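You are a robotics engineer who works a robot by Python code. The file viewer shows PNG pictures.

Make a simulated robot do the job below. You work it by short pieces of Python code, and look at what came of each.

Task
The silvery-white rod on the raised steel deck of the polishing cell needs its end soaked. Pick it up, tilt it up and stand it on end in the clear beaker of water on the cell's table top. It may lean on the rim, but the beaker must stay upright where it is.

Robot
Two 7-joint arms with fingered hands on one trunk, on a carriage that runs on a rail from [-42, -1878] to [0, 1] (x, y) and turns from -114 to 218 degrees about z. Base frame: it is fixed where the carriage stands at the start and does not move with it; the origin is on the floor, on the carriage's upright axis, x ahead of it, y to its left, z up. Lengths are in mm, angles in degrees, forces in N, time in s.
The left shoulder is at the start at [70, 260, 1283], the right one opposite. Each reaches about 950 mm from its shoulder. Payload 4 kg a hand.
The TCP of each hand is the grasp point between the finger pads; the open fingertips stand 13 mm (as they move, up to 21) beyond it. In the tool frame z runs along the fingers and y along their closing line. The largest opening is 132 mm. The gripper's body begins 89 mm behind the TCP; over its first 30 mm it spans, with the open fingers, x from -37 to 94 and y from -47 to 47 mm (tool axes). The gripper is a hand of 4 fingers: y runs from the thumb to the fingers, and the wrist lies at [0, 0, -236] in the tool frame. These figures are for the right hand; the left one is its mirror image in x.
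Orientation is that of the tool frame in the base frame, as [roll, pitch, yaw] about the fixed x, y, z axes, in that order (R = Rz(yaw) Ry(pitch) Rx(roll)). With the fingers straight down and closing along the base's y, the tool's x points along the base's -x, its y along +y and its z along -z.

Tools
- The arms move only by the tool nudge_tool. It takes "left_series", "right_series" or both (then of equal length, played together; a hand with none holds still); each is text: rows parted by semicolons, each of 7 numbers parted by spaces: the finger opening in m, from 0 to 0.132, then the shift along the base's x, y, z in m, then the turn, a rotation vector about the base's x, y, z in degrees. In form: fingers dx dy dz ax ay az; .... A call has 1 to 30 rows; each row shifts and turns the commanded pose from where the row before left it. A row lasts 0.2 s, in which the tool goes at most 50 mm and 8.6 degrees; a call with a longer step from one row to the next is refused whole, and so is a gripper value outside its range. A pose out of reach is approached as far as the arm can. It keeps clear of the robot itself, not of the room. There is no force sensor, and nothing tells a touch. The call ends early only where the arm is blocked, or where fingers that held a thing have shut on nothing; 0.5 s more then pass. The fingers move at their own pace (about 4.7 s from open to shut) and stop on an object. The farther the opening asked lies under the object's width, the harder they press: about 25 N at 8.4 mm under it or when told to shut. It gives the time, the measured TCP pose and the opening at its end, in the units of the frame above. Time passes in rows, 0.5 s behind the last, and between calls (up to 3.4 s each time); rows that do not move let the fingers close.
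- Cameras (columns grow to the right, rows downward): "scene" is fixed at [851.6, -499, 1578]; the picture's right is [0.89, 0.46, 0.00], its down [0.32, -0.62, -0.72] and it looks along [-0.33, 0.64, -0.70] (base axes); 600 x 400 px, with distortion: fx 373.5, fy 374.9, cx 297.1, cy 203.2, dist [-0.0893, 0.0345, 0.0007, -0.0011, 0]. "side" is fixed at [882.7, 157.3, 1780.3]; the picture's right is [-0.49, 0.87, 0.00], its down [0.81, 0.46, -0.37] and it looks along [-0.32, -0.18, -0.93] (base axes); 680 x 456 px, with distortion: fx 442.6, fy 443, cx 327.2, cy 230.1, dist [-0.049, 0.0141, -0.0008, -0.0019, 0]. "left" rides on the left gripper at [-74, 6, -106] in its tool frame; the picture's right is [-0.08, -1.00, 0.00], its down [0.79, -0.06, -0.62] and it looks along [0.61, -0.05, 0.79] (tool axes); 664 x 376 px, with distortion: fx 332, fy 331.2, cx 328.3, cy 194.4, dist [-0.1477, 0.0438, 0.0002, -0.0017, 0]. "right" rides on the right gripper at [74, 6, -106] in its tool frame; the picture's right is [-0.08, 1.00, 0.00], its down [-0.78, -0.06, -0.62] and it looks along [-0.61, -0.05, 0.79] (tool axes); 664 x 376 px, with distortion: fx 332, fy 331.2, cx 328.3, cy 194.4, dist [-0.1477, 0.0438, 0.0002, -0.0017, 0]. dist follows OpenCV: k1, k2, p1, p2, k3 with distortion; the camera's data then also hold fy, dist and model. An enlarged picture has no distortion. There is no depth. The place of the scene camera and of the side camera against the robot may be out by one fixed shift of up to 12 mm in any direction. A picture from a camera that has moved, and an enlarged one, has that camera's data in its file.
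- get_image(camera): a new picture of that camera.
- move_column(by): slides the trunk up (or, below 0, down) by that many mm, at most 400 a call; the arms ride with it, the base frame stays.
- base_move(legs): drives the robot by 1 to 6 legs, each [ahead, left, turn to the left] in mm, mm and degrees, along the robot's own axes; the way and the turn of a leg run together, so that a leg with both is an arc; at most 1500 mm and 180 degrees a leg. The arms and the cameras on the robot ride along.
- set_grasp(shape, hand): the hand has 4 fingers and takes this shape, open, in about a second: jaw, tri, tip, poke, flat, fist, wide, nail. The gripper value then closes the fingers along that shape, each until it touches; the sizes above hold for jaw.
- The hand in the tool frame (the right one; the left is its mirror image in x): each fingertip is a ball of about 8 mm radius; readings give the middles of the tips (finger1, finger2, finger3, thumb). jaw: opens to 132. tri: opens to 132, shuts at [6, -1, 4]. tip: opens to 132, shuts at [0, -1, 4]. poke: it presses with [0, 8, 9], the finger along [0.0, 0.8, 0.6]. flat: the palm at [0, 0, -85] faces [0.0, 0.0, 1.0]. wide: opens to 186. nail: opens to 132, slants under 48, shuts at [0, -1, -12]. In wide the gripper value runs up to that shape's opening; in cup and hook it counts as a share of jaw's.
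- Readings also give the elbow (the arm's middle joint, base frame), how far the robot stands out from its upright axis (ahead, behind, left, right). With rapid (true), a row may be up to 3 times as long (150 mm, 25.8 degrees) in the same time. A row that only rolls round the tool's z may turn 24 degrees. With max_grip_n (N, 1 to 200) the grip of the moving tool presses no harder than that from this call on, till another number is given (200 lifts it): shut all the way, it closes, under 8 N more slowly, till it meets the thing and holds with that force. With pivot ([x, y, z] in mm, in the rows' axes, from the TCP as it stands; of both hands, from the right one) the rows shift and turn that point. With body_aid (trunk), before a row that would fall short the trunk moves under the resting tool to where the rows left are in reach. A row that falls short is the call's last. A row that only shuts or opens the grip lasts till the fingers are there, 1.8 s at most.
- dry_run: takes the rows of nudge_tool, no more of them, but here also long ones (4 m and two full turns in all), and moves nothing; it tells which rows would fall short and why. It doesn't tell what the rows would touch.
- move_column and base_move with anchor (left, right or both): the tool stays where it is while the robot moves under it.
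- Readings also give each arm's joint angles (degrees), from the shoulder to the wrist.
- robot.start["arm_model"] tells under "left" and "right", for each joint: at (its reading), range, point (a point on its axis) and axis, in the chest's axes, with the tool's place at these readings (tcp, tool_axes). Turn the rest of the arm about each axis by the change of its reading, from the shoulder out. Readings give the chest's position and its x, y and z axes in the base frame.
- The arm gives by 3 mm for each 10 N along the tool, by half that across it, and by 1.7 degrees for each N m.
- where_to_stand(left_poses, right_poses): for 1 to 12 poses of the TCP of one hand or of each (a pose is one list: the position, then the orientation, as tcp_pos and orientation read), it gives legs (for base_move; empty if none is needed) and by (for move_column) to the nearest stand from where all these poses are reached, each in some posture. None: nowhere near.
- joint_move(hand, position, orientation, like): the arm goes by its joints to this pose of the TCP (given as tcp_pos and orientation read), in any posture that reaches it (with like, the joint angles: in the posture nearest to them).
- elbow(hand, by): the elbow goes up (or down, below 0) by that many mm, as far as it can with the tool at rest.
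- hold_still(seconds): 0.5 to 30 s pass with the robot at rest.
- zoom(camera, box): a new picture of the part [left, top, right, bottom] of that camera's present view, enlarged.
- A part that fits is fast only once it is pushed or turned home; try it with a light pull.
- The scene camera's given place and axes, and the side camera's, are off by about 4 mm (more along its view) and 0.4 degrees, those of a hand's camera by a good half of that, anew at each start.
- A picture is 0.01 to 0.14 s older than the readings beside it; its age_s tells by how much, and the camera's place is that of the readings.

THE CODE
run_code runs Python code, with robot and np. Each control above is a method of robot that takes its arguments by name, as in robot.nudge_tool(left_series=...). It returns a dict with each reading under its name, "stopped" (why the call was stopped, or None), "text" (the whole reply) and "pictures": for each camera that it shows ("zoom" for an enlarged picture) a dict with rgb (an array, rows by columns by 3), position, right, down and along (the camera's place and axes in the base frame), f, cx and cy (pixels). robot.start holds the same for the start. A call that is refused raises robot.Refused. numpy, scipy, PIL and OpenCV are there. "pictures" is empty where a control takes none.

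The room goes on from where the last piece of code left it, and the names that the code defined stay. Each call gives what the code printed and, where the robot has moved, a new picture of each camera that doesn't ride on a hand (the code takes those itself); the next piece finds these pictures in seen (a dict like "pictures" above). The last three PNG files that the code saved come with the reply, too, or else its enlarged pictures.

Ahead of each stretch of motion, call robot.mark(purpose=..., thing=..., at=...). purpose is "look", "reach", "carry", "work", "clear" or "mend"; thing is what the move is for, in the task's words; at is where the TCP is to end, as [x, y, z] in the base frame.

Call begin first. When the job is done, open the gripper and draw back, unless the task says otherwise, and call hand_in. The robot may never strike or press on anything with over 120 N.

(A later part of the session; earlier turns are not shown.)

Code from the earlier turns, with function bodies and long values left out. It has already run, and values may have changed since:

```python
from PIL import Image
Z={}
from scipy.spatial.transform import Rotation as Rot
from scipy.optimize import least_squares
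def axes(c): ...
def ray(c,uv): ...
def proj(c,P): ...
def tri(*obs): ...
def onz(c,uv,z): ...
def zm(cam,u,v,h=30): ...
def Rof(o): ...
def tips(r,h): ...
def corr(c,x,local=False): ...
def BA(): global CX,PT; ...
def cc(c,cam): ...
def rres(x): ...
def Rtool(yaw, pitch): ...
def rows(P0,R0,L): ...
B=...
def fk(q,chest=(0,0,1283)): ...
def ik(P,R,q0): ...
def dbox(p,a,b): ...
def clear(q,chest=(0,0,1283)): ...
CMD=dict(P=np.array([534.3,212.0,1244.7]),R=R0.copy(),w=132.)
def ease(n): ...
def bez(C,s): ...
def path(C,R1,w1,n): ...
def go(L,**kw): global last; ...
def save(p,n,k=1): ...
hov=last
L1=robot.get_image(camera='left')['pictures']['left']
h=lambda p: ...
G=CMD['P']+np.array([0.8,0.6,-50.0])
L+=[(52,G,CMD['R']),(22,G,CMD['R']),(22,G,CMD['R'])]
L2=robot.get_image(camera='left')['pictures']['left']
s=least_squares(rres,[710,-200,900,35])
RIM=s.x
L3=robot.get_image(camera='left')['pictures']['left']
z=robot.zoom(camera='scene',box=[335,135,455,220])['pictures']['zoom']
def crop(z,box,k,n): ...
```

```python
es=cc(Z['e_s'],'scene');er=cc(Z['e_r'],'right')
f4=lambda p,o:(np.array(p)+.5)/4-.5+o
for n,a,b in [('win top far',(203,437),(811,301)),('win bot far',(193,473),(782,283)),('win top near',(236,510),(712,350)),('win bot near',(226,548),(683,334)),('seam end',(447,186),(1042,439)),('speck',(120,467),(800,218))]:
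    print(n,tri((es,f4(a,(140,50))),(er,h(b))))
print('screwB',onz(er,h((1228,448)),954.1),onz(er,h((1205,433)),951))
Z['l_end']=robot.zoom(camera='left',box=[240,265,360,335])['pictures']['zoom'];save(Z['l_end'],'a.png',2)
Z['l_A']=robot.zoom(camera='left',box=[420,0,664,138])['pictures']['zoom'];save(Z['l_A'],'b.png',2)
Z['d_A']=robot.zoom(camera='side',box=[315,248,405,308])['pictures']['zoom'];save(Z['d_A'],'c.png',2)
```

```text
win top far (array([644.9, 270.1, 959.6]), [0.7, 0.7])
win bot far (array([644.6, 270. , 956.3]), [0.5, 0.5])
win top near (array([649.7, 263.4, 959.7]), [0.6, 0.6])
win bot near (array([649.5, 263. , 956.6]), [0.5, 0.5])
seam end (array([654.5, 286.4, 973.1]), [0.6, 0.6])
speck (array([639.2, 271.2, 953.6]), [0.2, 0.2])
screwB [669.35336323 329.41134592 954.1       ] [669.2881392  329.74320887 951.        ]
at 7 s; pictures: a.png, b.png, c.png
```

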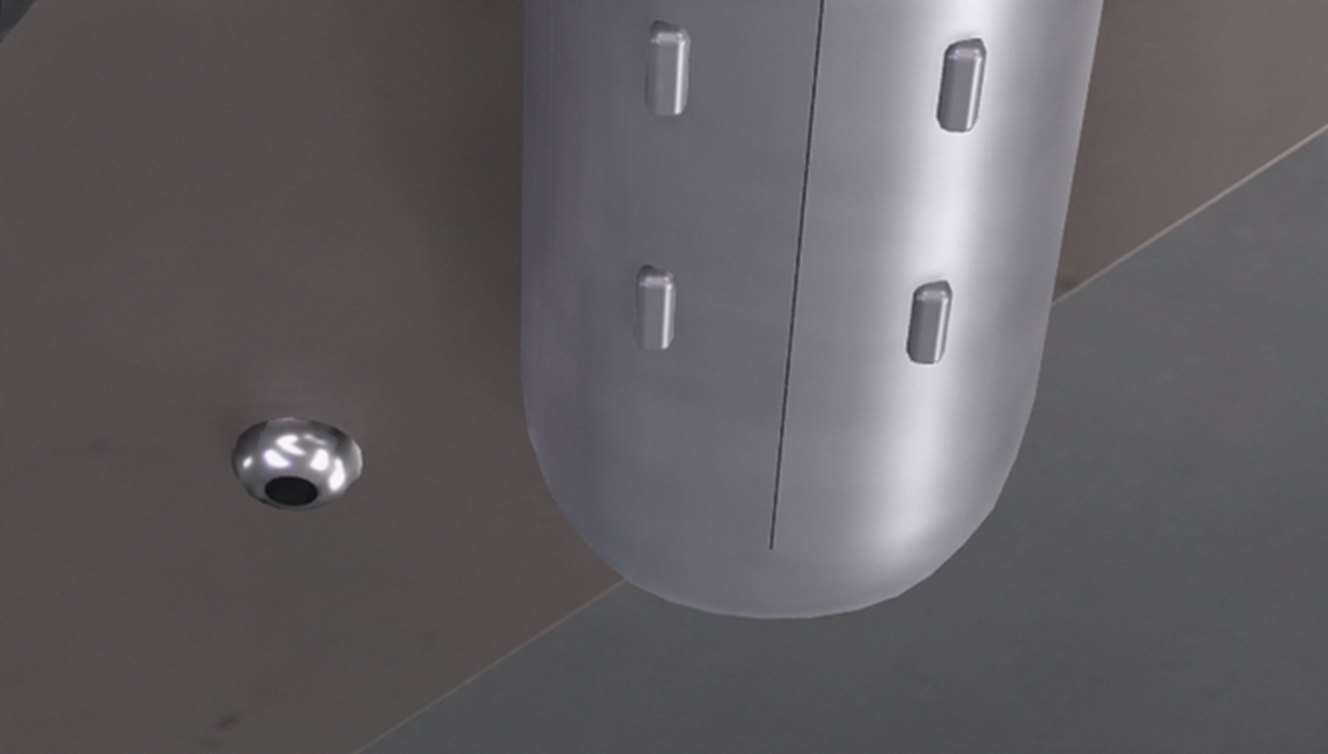

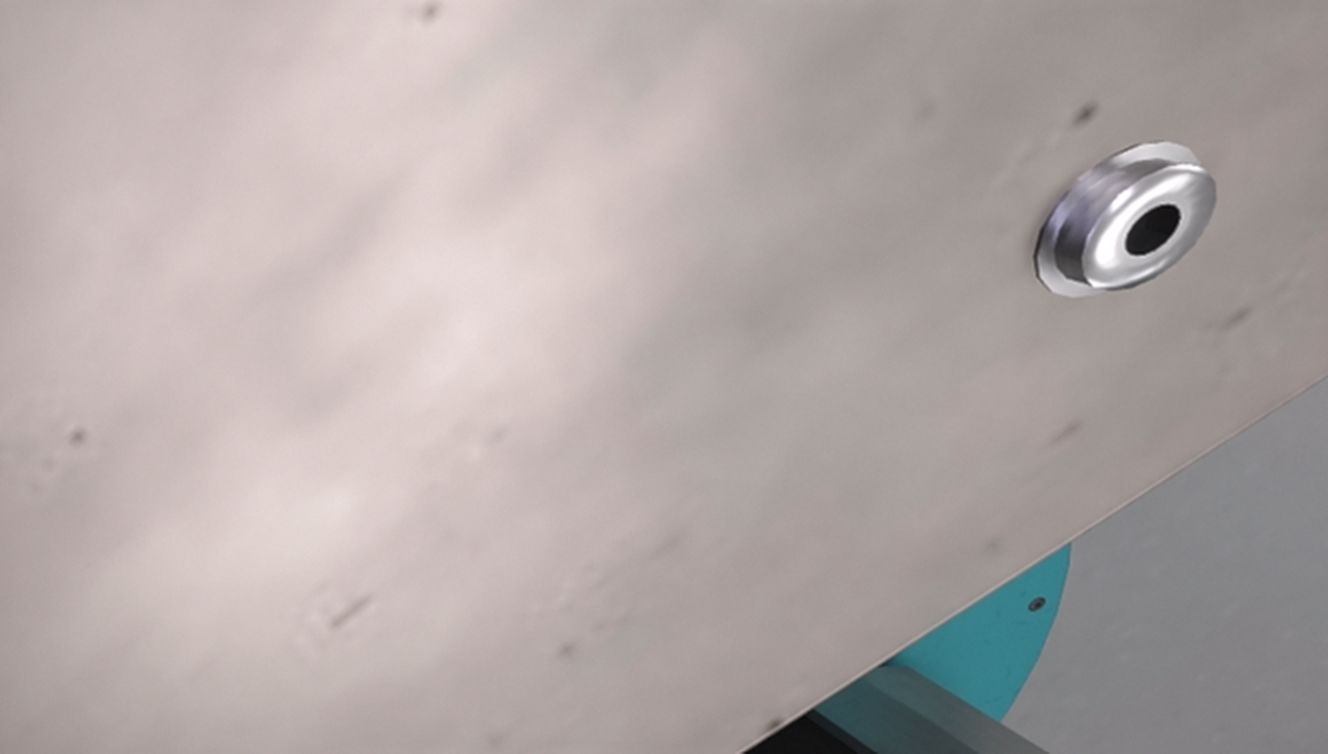

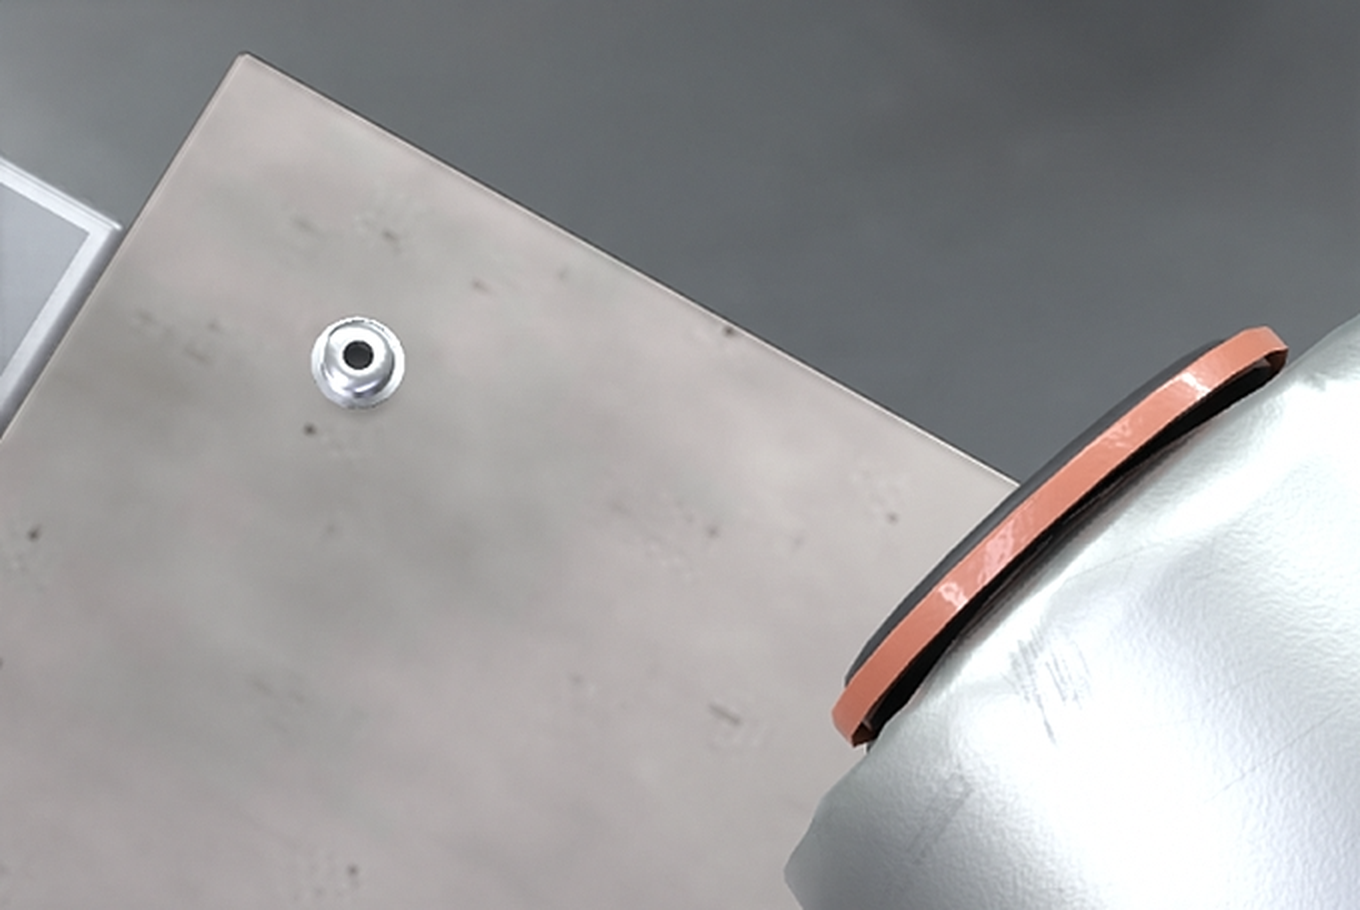

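```python
la=cc(Z['l_A'],'left');da=cc(Z['d_A'],'side');le=cc(Z['l_end'],'left')
for n,a,b in [('A',(1153,229),(357,355)),('sp1',(1085,113),(310,429)),('sp2',(567,650),(713,532)),('sp3',(350,610),(725,715)),('sp4',(772,723),(729,331)),('sp5',(429,12),(352,871))]:
    print(n,tri((la,h(a)),(da,h(b))))
for n,a,b in [('B',(291,491),(1228,448)),('sp',(227,720),(1247,245)),('sp',(98,445),(1072,701)),('seam',(772,547),(1042,439)),('t6a',(929,326),(726,525)),('t6b',(655,311),(757,637))]:
    print(n,tri((le,h(a)),(er,h(b))))
l1,l2,l3=[cc(x,'left') for x in (L1,L2,L3)]
print('speck',tri((l1,h((841,117))),(l2,h((910,189))),(l3,h((869,144)))))
print('speck',tri((l1,h((300,79))),(l2,h((197,136))),(l3,h((260,99)))))
print('bh',tri((l3,h((669,104))),(cc(Z['f_s'],'scene'),f4((530,90),(130,100)))))
print('seam',tri((le,h((772,547))),(es,f4((447,186),(140,50)))))
```

```text
A (array([662.4,  58.4, 956.2]), [0.4, 0.4])
sp1 (array([672.9,  57.4, 952. ]), [0.5, 0.5])
sp2 (array([659.3, 108.7, 951.7]), [0.6, 0.6])
sp3 (array([679.3, 121. , 950.9]), [0.5, 0.5])
sp4 (array([634.5,  98.1, 951.2]), [0.5, 0.5])
sp5 (array([720.4,  89.8, 952.7]), [0.3, 0.3])
B (array([667.9, 326.3, 955.9]), [0.5, 0.5])
sp (array([655.6, 340.5, 950.7]), [12.6, 12.6])
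sp (array([689.9, 313.9, 967.7]), [0.7, 0.7])
seam (array([654.2, 285.8, 973.6]), [0.6, 0.6])
t6a (array([662.1, 261. , 973. ]), [0.5, 0.5])
t6b (array([675.7, 271.1, 973. ]), [0.6, 0.6])
speck (array([719.3, 128.7, 962.6]), [0.2, 0.5, 0.7])
speck (array([823.3, 211.3, 945.9]), [0.6, 0.8, 0.8])
bh (array([756.1, 148. , 971.7]), [0.2, 0.2])
seam (array([654.7, 284.8, 973.6]), [0.0, 0.0])
at 7 s; pictures: none, as the robot has not moved
```

```python
r=robot.get_image(camera='left');print(r['text'][:400]);c=r['pictures']['left']
Pn=np.array(c['position'])-CMD['R']@[-74,6,-106];print('tcp from cam',Pn, np.array(L1['position'])-Rof(hov['left_orientation'])@[-74,6,-106]-hov['left_tcp_pos'])
print('bh in grasp',onz(l2,h((660,149)),971.3),'now',onz(l3,h((669,104)),971.3),'before',onz(l1,h((655,81)),971.3))
u=np.array([0.5953,-0.8035,0]);yaw0=np.degrees(np.arctan2(u[1],u[0]))
RC=np.array([756.1,148.2,0])-72.5*u
ROLL=Rot.from_euler('x',-5,degrees=True).as_matrix()
Rg=Rtool(yaw0,0)@ROLL
print('thumb',Rg@[0,-23,2],'finger',Rg@[0,23,5.6])
G=RC+15*u+[0,0,961.5];print(G)
```

```text
taken
tcp from cam [732.23305126 181.75162598 990.96069664] [ 0.17387523  0.8881376  -0.1       ]
bh in grasp [757.33294767 150.84886244 971.3       ] now [756.23641289 148.07473257 971.3       ] before [757.8438685  150.40476519 971.3       ]
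thumb [-18.27016854 -13.53606887  -3.99697148] finger [18.80239531 13.93038697 -3.57410823]
[721.87025 194.40125 961.5    ]
at 7 s; pictures: none, as the robot has not moved
```

```python
CMD.update(P=np.array([732.2,182.6,991.6]),R=Rof([180,0.05,126.95]),w=22.)
robot.mark(purpose='mend',thing='silvery-white rod',at=G.round().tolist())
keep=dict(CMD)
H=G+[0,0,28]
L=path([H+[0,0,3],H],Rg,48,5);L=[(48,p,r) for w,p,r in L]
CMD.update(P=H,R=Rg,w=48.);L+=path([G],Rg,48,5);CMD.update(keep)
go(L)
L4=robot.get_image(camera='left')['pictures']['left'];save(L4,'L4.png',2)
z=robot.zoom(camera='scene',box=[350,165,420,212])['pictures']['zoom'];save(z,'a.png',2)
print('tcp from cam',np.array(L4['position'])-Rof(last['left_orientation'])@[-74,6,-106])
print(tips(last,'left').round(1))
```

```text
stopped None cmd [721.9 194.4 961.5] [175.    0.  126.5]
time: 9.7
left_tcp_pos: [723.2, 194.4, 966.7]
left_orientation: [175.6, 0.2, 126.5]
left_width: 46.8
left_shape: jaw
left_fingertips: [[-22.6, 31.9, 5.5], [0.5, 31.7, 5.2], [23.0, 32.9, 5.8], [-0.3, -32.4, 3.0]]
left_joint angles: [85.0, 20.2, -94.4, 46.4, -93.0, 80.3, -116.5]
left_elbow: [431.6, 360.9, 1249.2]
right_tcp_pos: [490.5, -161.7, 1244.6]
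left joints allow a turn about the tool's z of: [50.0, -290.0]
trunk travel left (down, up): [-760.0, 180.0]
robot x, y, heading: [1.3, 0.5, 0.0]
stands out: [791.0, 219.0, 430.0, 2090.0]
chest position: [-2.6, -1.7, 1282.4]
chest axes: [[1.0, 0.0001, 0.001], [-0.0001, 1.0, 0.0002], [-0.001, -0.0002, 1.0]]
tcp from cam [721.0319911  194.36600573 966.69443258]
[[762.6 195.4 963.7]
 [748.6 213.8 963.9]
 [736.3 232.7 963.4]
 [697.6 175.1 961.2]]
at 10 s; pictures: scene, side, L4.png, a.png
```

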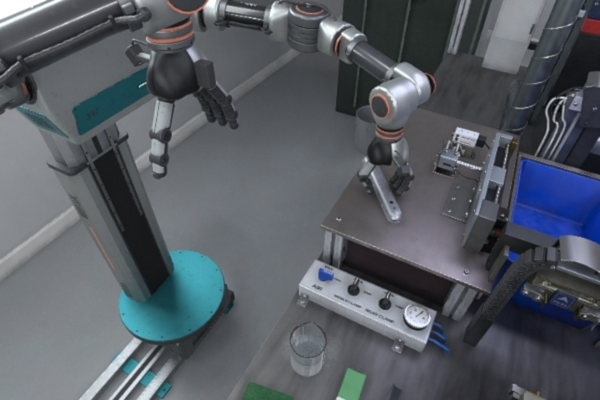

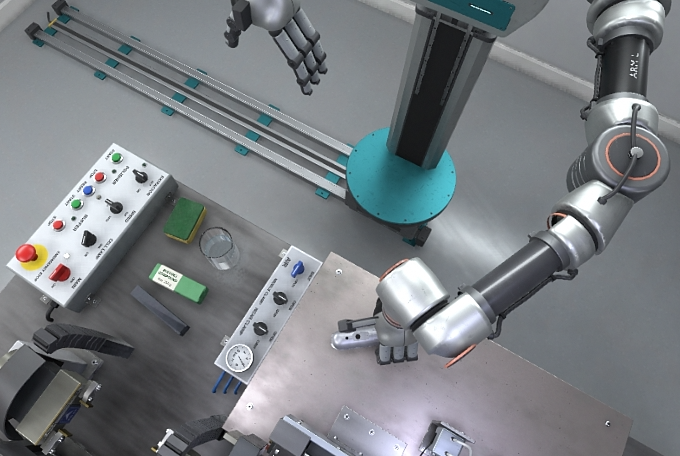

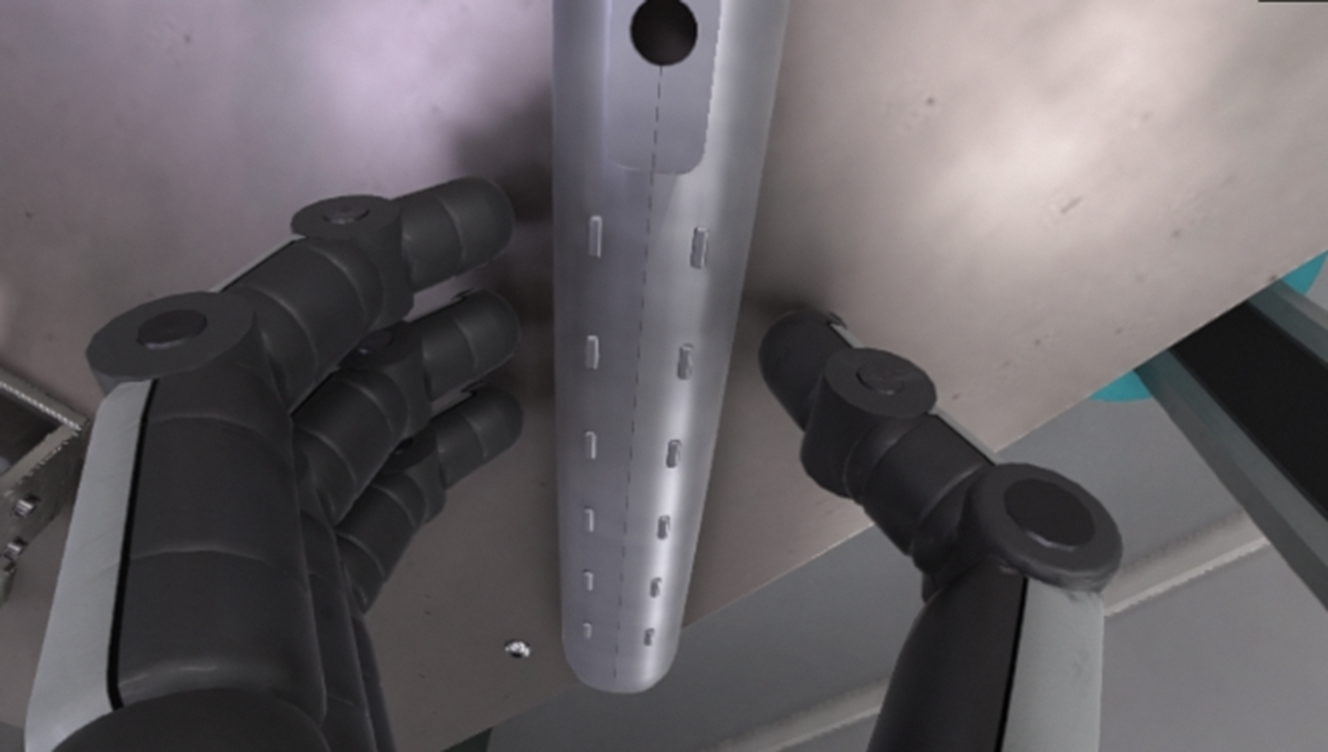

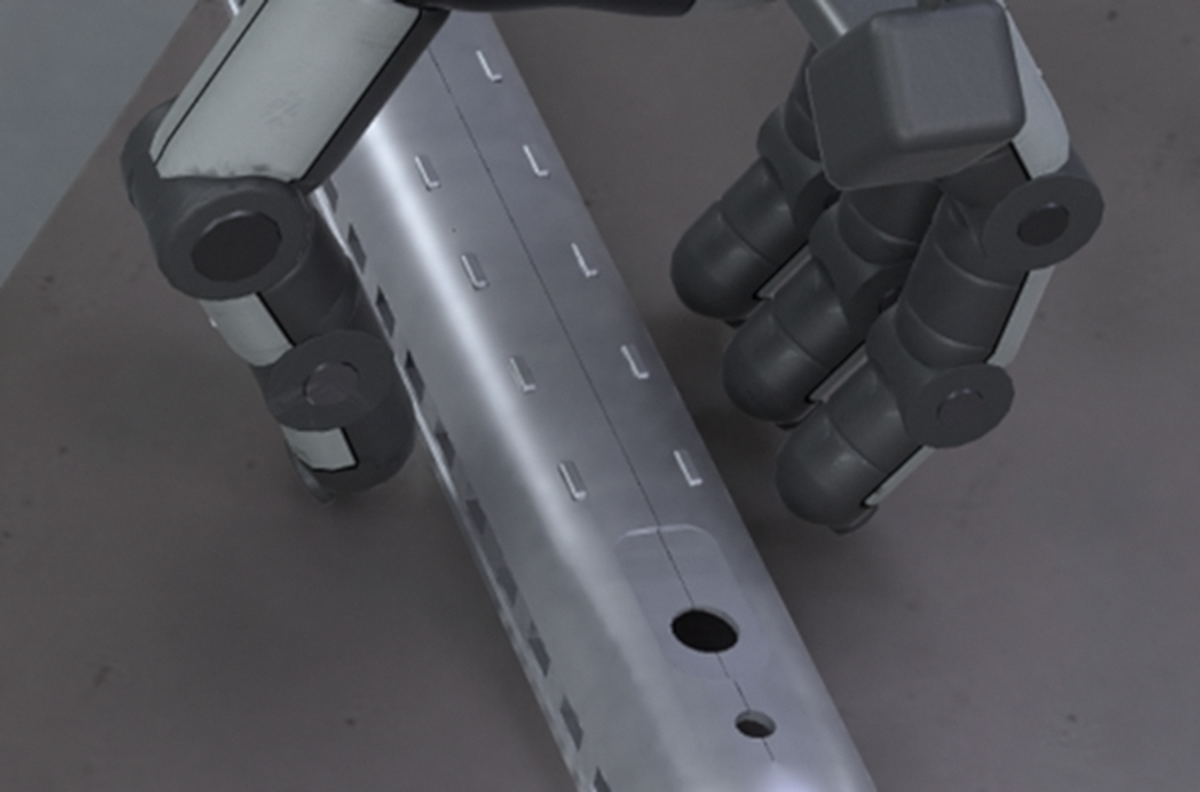

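```python
ROLL=Rot.from_euler('x',-2.7,degrees=True).as_matrix();Rg=Rtool(yaw0,0)@ROLL
G2=G+[0,0,0.5]
L=path([G2],Rg,38,2)+[(0,G2,Rg),(0,G2,Rg)]
go(L)
L5=robot.get_image(camera='left')['pictures']['left'];save(L5,'L5.png',2);gr2=last
z=robot.zoom(camera='scene',box=[350,165,420,212])['pictures']['zoom'];save(z,'a.png',2)
z=robot.zoom(camera='left',box=[220,90,440,230])['pictures']['zoom'];save(z,'b.png',2)
print('tcp from cam',np.array(L5['position'])-Rof(last['left_orientation'])@[-74,6,-106])
print(tips(last,'left').round(1))
```

```text
stopped None cmd [721.9 194.4 962. ] [177.3   0.  126.5]
time: 11.1
left_tcp_pos: [721.5, 194.9, 965.2]
left_orientation: [177.5, 0.2, 126.5]
left_width: 32.8
left_shape: jaw
left_fingertips: [[-22.6, 24.2, 5.4], [0.2, 24.3, 4.3], [23.3, 23.4, 4.6], [0.0, -22.1, 1.6]]
left_joint angles: [84.5, 19.5, -93.7, 43.8, -91.7, 81.0, -118.7]
left_elbow: [430.1, 355.7, 1244.9]
right_tcp_pos: [490.6, -161.7, 1244.7]
left joints allow a turn about the tool's z of: [50.0, -290.0]
trunk travel left (down, up): [-760.0, 180.0]
robot x, y, heading: [1.3, 0.5, 0.0]
stands out: [791.0, 219.0, 425.0, 2090.0]
chest position: [-2.5, -1.7, 1282.3]
chest axes: [[1.0, 0.0, 0.0008], [0.0, 1.0, 0.0002], [-0.0008, -0.0002, 1.0]]
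tcp from cam [720.70201193 194.67187519 964.68151075]
[[754.6 191.2 960.9]
 [741.1 209.6 962. ]
 [726.6 227.6 961.5]
 [703.8 181.8 962.6]]
at 11 s; pictures: scene, side, L5.png, a.png, b.png
```

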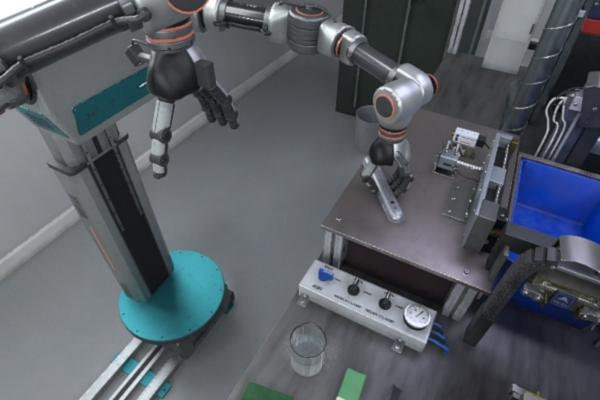

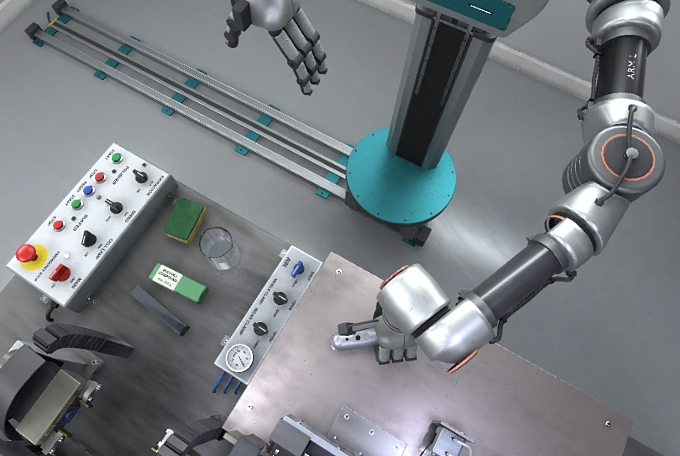

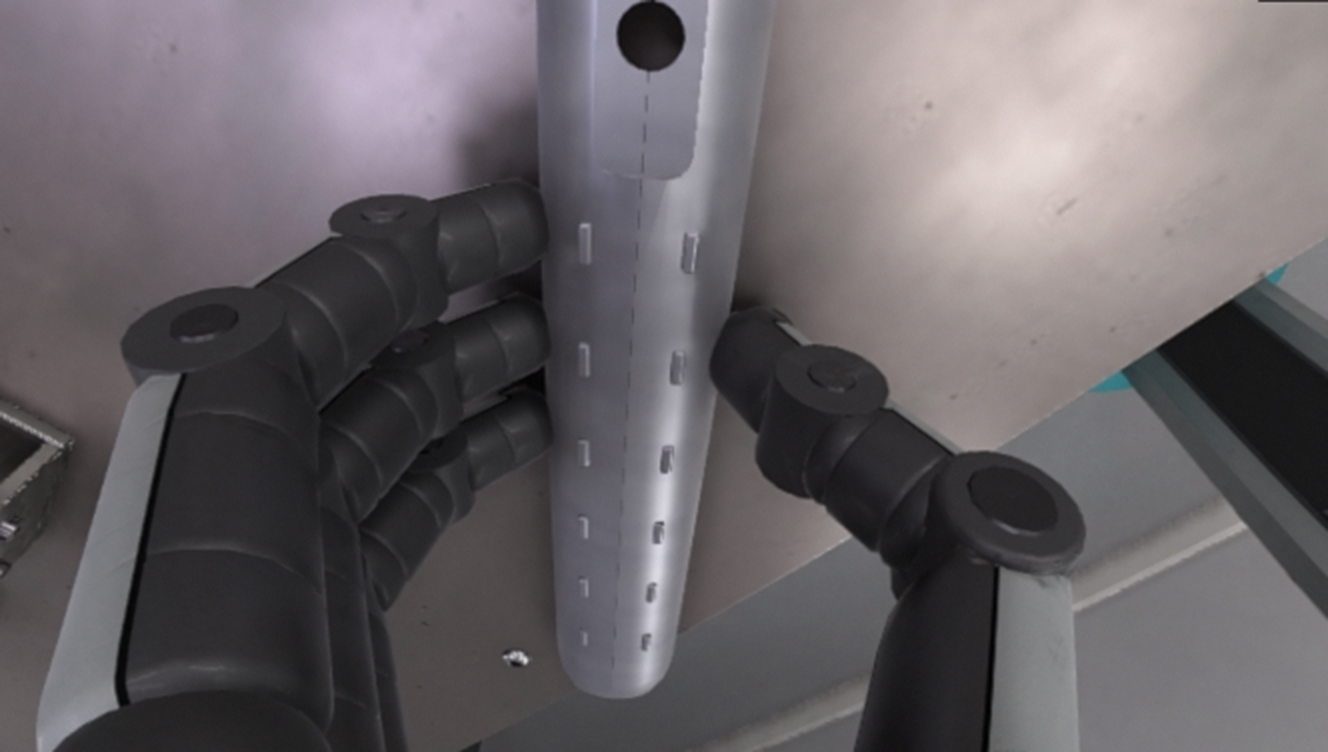

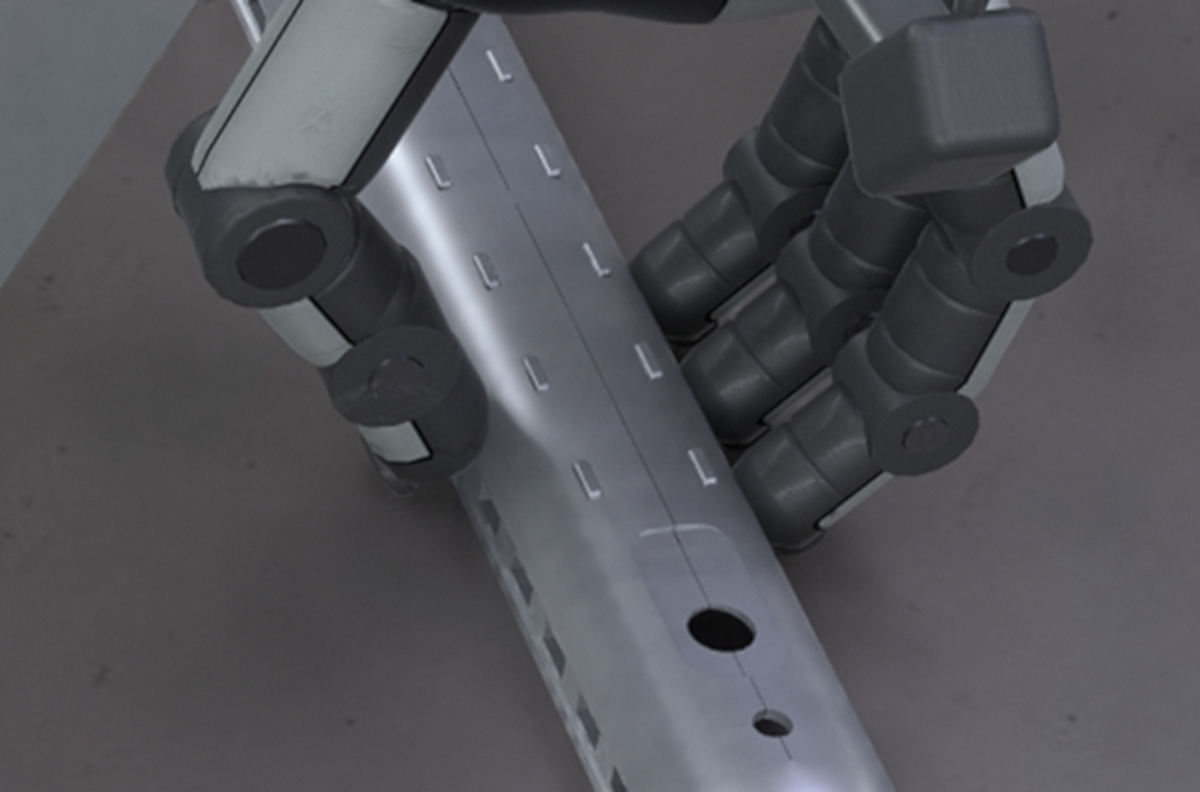

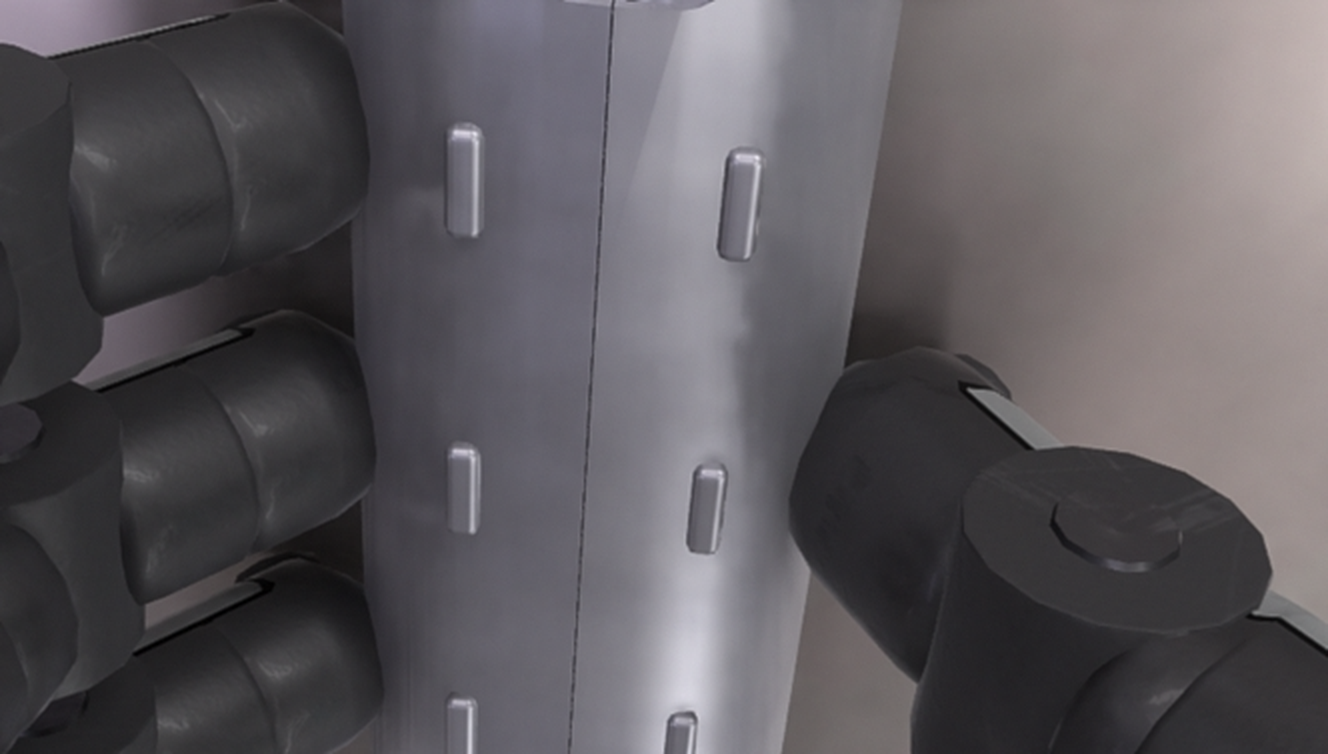

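```python
robot.mark(purpose='carry',thing='silvery-white rod',at=[737,-226,934])
go(path([CMD['P']+[0,0,16]],CMD['R'],0,5))
L6=robot.get_image(camera='left')['pictures']['left'];save(L6,'L6.png',2);lf=last
z=robot.zoom(camera='scene',box=[335,145,455,230])['pictures']['zoom'];save(z,'a.png',2);Z['s_lift']=z
z=robot.zoom(camera='left',box=[220,90,440,230])['pictures']['zoom'];save(z,'b.png',2)
```

```text
stopped stopped in row 5 (left hand): the held thing left the tool; the commanded pose is now the measured one cmd [721.9 194.4 978. ] [177.3   0.  126.5]
time: 13.1
left_tcp_pos: [721.0, 193.6, 981.7]
left_orientation: [177.6, 0.2, 126.4]
left_width: 14.2
left_shape: jaw
left_fingertips: [[-23.6, 12.5, 4.2], [0.3, 11.9, 4.7], [23.1, 13.0, 4.1], [-0.8, -9.0, 0.0]]
left_joint angles: [85.9, 19.9, -93.4, 44.8, -91.3, 82.5, -118.4]
left_elbow: [431.0, 357.8, 1254.3]
right_tcp_pos: [490.9, -161.8, 1244.5]
left joints allow a turn about the tool's z of: [50.0, -290.0]
trunk travel left (down, up): [-760.0, 180.0]
robot x, y, heading: [1.3, 0.5, 0.0]
stands out: [790.0, 218.0, 428.0, 2090.0]
chest position: [-2.2, -1.7, 1282.2]
chest axes: [[1.0, 0.0, 0.0006], [0.0, 1.0, 0.0002], [-0.0006, -0.0002, 1.0]]
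stopped in row 5 (left hand): the held thing left the tool; the commanded pose is now the measured one
at 13 s; pictures: scene, side, L6.png, a.png, b.png
```

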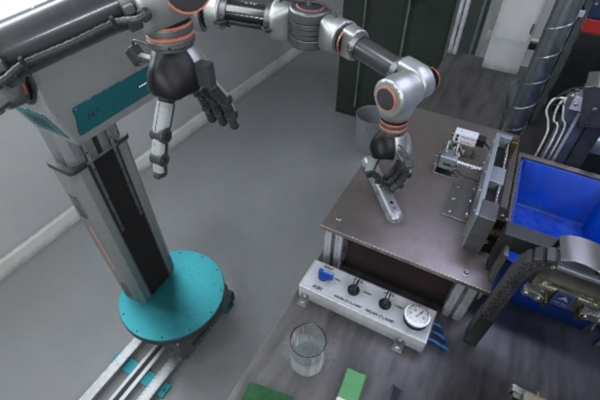

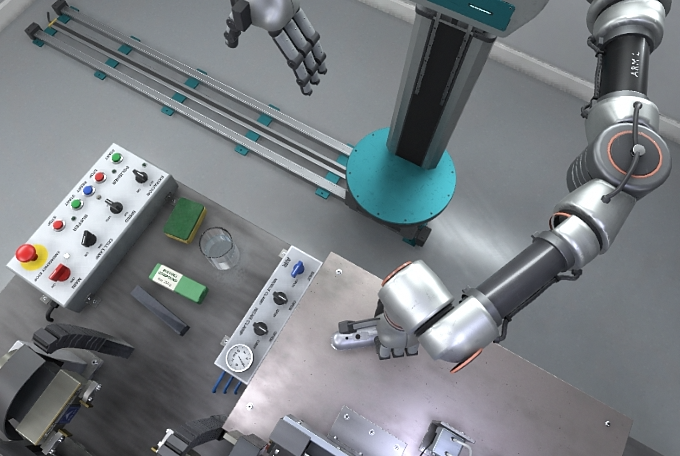

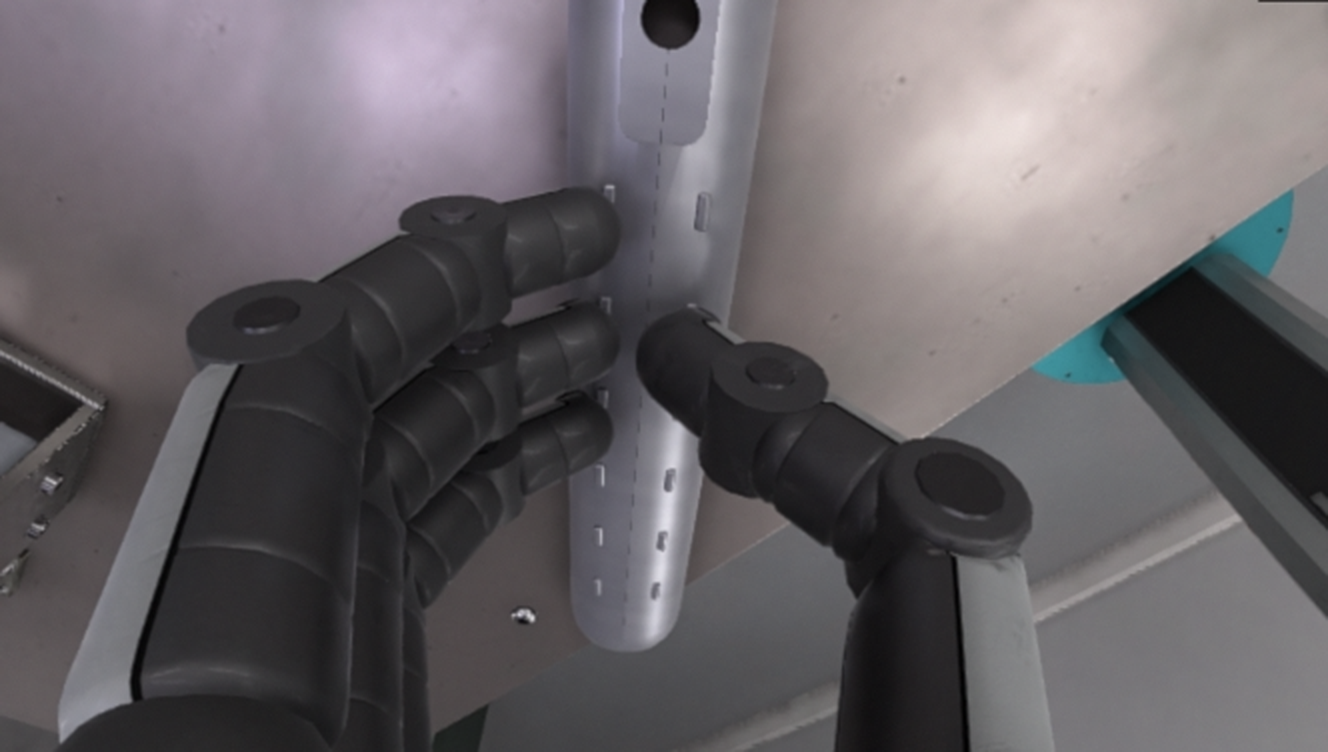

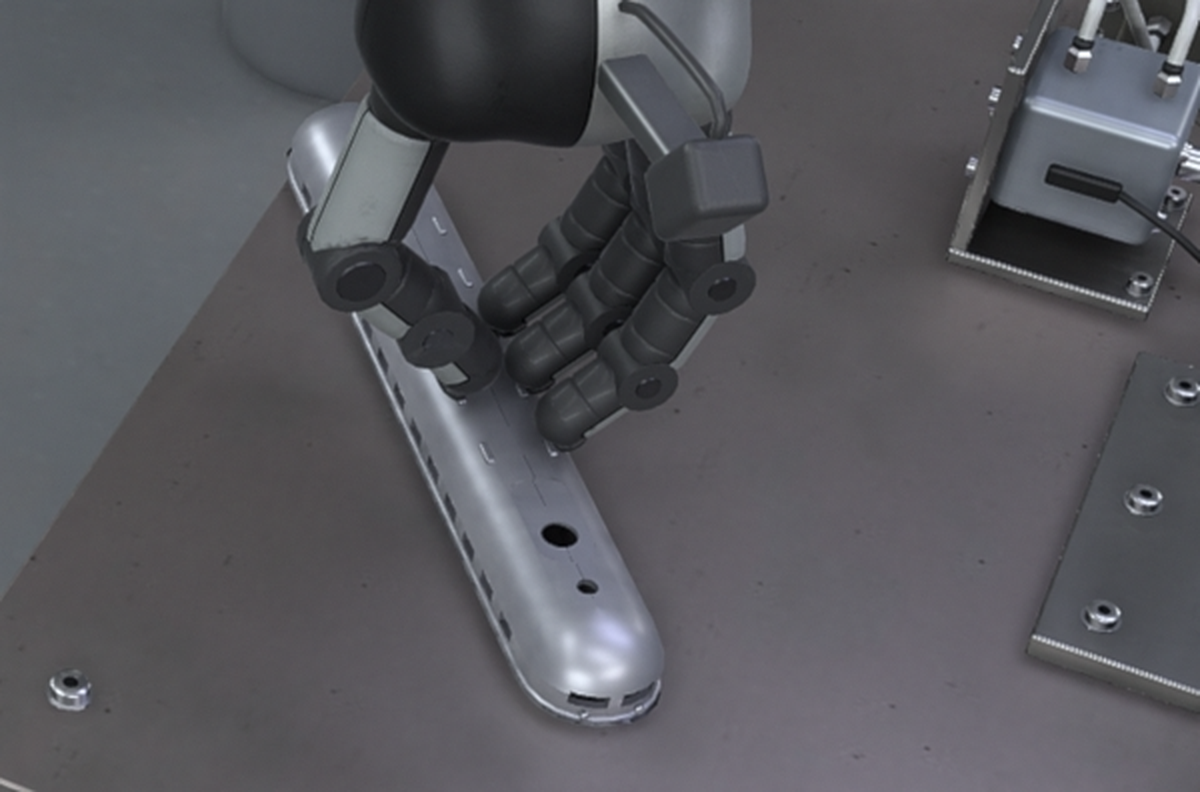

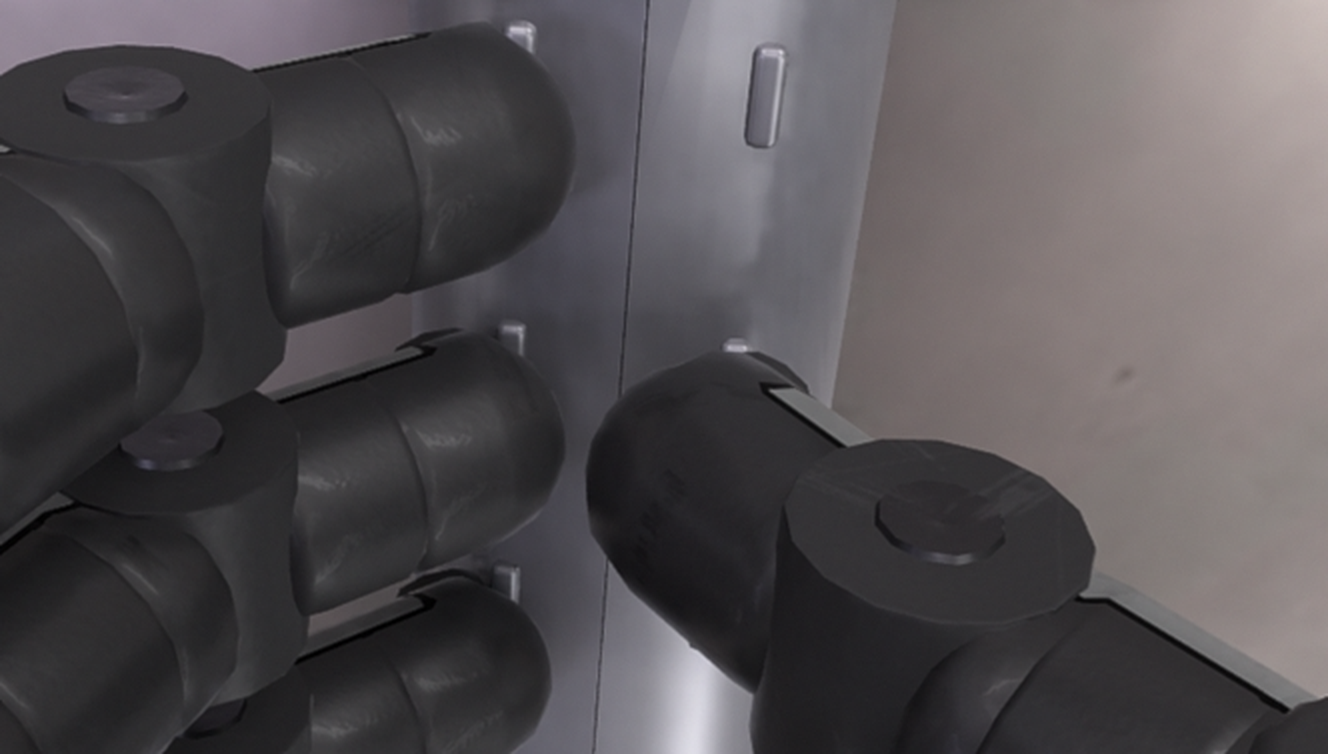

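```python
c=robot.get_image(camera='left')['pictures']['left']
Rn=Rof(last['left_orientation']);Pn=np.array(c['position'])-Rn@[-74,6,-106];print(Pn)
CMD.update(P=(Pn+np.array(last['left_tcp_pos']))/2,R=Rn,w=0.)
l6=cc(L6,'left');sl_=cc(Z['s_lift'],'scene')
bh=tri((l6,h((670,19))),(sl_,h((559,535))));print('bh',bh,onz(sl_,h((559,535)),971.3))
t6=(onz(l6,h((597,586)),971.5)+onz(l6,h((656,590)),971.5))/2;print('t6',t6)
print('edge',onz(da,h((252,55)),951.3),onz(da,h((1015,484)),951.3),onz(le,h((1100,272)),951.3),onz(le,h((400,722)),951.3))
n=np.array([-u[1],u[0],0]);print(n)
def Rx(a):return Rot.from_euler('x',a,degrees=True).as_matrix()
def Rax(v,a):return Rot.from_rotvec(np.array(v,float)*a,degrees=True).as_matrix()
RC2=RC-81*n;Gp=RC2-46*u+[0,0,962];print(RC2,Gp)
Rv=Rtool(yaw0,0);Rb=Rv@Rx(-98)
PR=np.array(last['right_tcp_pos']);RR=Rof(last['right_orientation'])
for hd in (20,0,-20,-35):
    Rf=Rax([0,0,1],hd-36.5)@Rax(n,66)@Rb;lf_=np.array([-np.sin(np.radians(hd)),np.cos(np.radians(hd)),0])
    tail=[(20,Gp+[0,0,50],Rb),(20,B+50*lf_+[0,0,1075],Rf),(20,B+40*lf_+[0,0,958],Rf)]
    L=[(40,CMD['P']-[0,0,15],Rv),(40,RC2+15*u+[0,0,966],Rv),(50,Gp,Rv@Rx(-45)),(50,Gp,Rb)]+tail
    print(hd,'L',robot.dry_run(left_series=rows(CMD['P'],CMD['R'],L))['text'].split('\nleft fingertips')[0])
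    L=[(50,Gp-60*n,Rb),(50,Gp,Rb)]+tail
    print(hd,'R',robot.dry_run(right_series=rows(PR,RR,L))['text'].split('\nright fingertips')[0])
```

```text
[721.45481964 194.84020451 980.68406463]
bh (array([756. , 149.8, 970. ]), [0.2, 0.2]) [755.98226858 148.39782092 971.3       ]
t6 [668.28470063 267.72962688 971.5       ]
edge [631.76531974  26.59548096 951.3       ] [634.56623456 140.01307968 951.3       ] [636.91916267 271.07196033 951.3       ] [638.48501272 354.10166452 951.3       ]
[0.8035 0.5953 0.    ]
[647.85725 158.23445   0.     ] [620.47345 195.19545 962.     ]
20 L left hand would fall short: row 5, 6, 7 (row 5: joint 3, 6 at its end (1 is at the shoulder); short by 31.0 mm and 2.0 degrees; the last pose is in reach with the trunk moved by -150.0 mm; with body_aid the robot looks for a place from which the rows are in reach)
20 R every row is in reach
0 L left hand would fall short: row 5, 6, 7 (row 5: joint 3, 6 at its end (1 is at the shoulder); short by 31.0 mm and 2.0 degrees; another posture of the arm reaches the last pose; with body_aid the robot looks for a place from which the rows are in reach)
0 R every row is in reach
-20 L left hand would fall short: row 5, 6, 7 (row 5: joint 3, 6 at its end (1 is at the shoulder); short by 31.0 mm and 2.0 degrees; another posture of the arm reaches the last pose; with body_aid the robot looks for a place from which the rows are in reach)
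-20 R every row is in reach
-35 L left hand would fall short: row 5, 6, 7 (row 5: joint 3, 6 at its end (1 is at the shoulder); short by 31.0 mm and 2.0 degrees; another posture of the arm reaches the last pose; with body_aid the robot looks for a place from which the rows are in reach)
-35 R every row is in reach
at 13 s; pictures: scene, side
```

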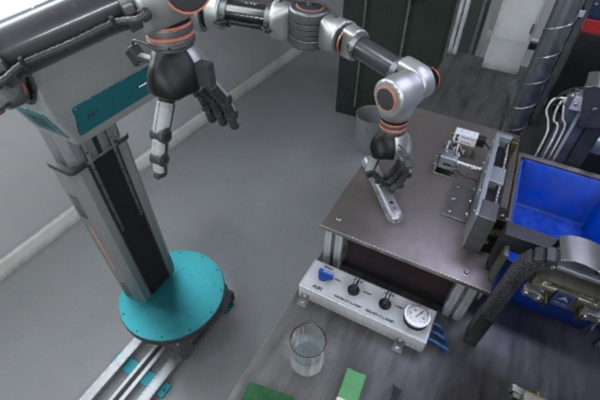

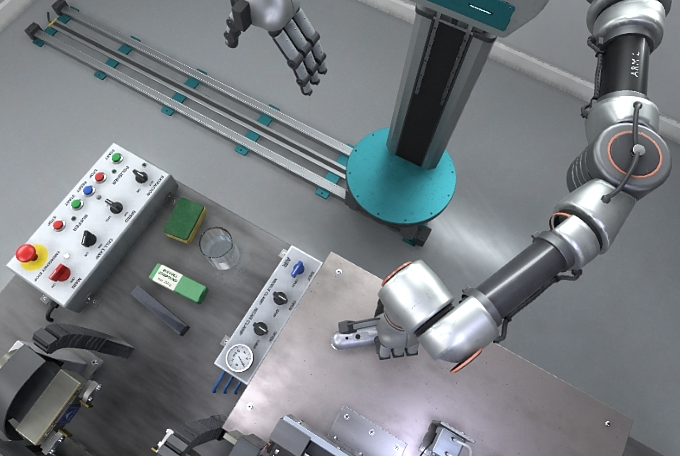

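```python
RC=np.array([756.0,148.6,0])-72.5*u
RC2=RC-80*n
Gd=RC2-5.5*n+[0,0,966.5]
robot.mark(purpose='mend',thing='silvery-white rod',at=Gd.round().tolist())
def chain(*segs):
    keep=dict(CMD);L=[]
    for C,R1,w1,k in segs:
        L+=path(C,R1,w1,k);CMD.update(P=np.array(C[-1],float),R=R1,w=w1)
    CMD.update(keep);return L
L=chain(([CMD['P']+[0,0,7],RC+[0,0,988],RC+[0,0,985]],Rv,42,8),([RC+[0,0,966.5]],Rv,42,3),([Gd],Rv,42,10))
L=[(42,p,r) for w,p,r in L]
go(L)
L7=robot.get_image(camera='left')['pictures']['left'];save(L7,'L7.png',2)
Z['s_ov']=robot.zoom(camera='scene',box=[300,150,420,245])['pictures']['zoom'];save(Z['s_ov'],'a.png',2)
Z['r_ov']=robot.zoom(camera='right',box=[440,50,664,190])['pictures']['zoom'];save(Z['r_ov'],'b.png',2)
```

```text
stopped None cmd [644.1 156.  966.5] [180.    0.  126.5]
time: 17.9
left_tcp_pos: [645.5, 155.6, 964.8]
left_orientation: [179.9, -0.2, 126.4]
left_width: 43.0
left_shape: jaw
left_fingertips: [[-22.9, 28.8, 4.9], [-0.6, 28.8, 5.4], [23.4, 28.7, 5.2], [-0.2, -31.2, 3.5]]
left_joint angles: [84.5, 25.6, -93.9, 65.6, -92.0, 82.5, -103.2]
left_elbow: [417.7, 392.6, 1248.2]
right_tcp_pos: [491.2, -160.1, 1244.6]
left joints allow a turn about the tool's z of: [60.0, -270.0]
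trunk travel left (down, up): [-760.0, 180.0]
robot x, y, heading: [1.3, 0.5, 0.0]
stands out: [737.0, 218.0, 467.0, 2090.0]
chest position: [0.7, -1.7, 1282.9]
chest axes: [[1.0, 0.0, -0.0001], [0.0, 1.0, 0.0], [0.0001, 0.0, 1.0]]
at 18 s; pictures: scene, side, L7.png, a.png, b.png
```

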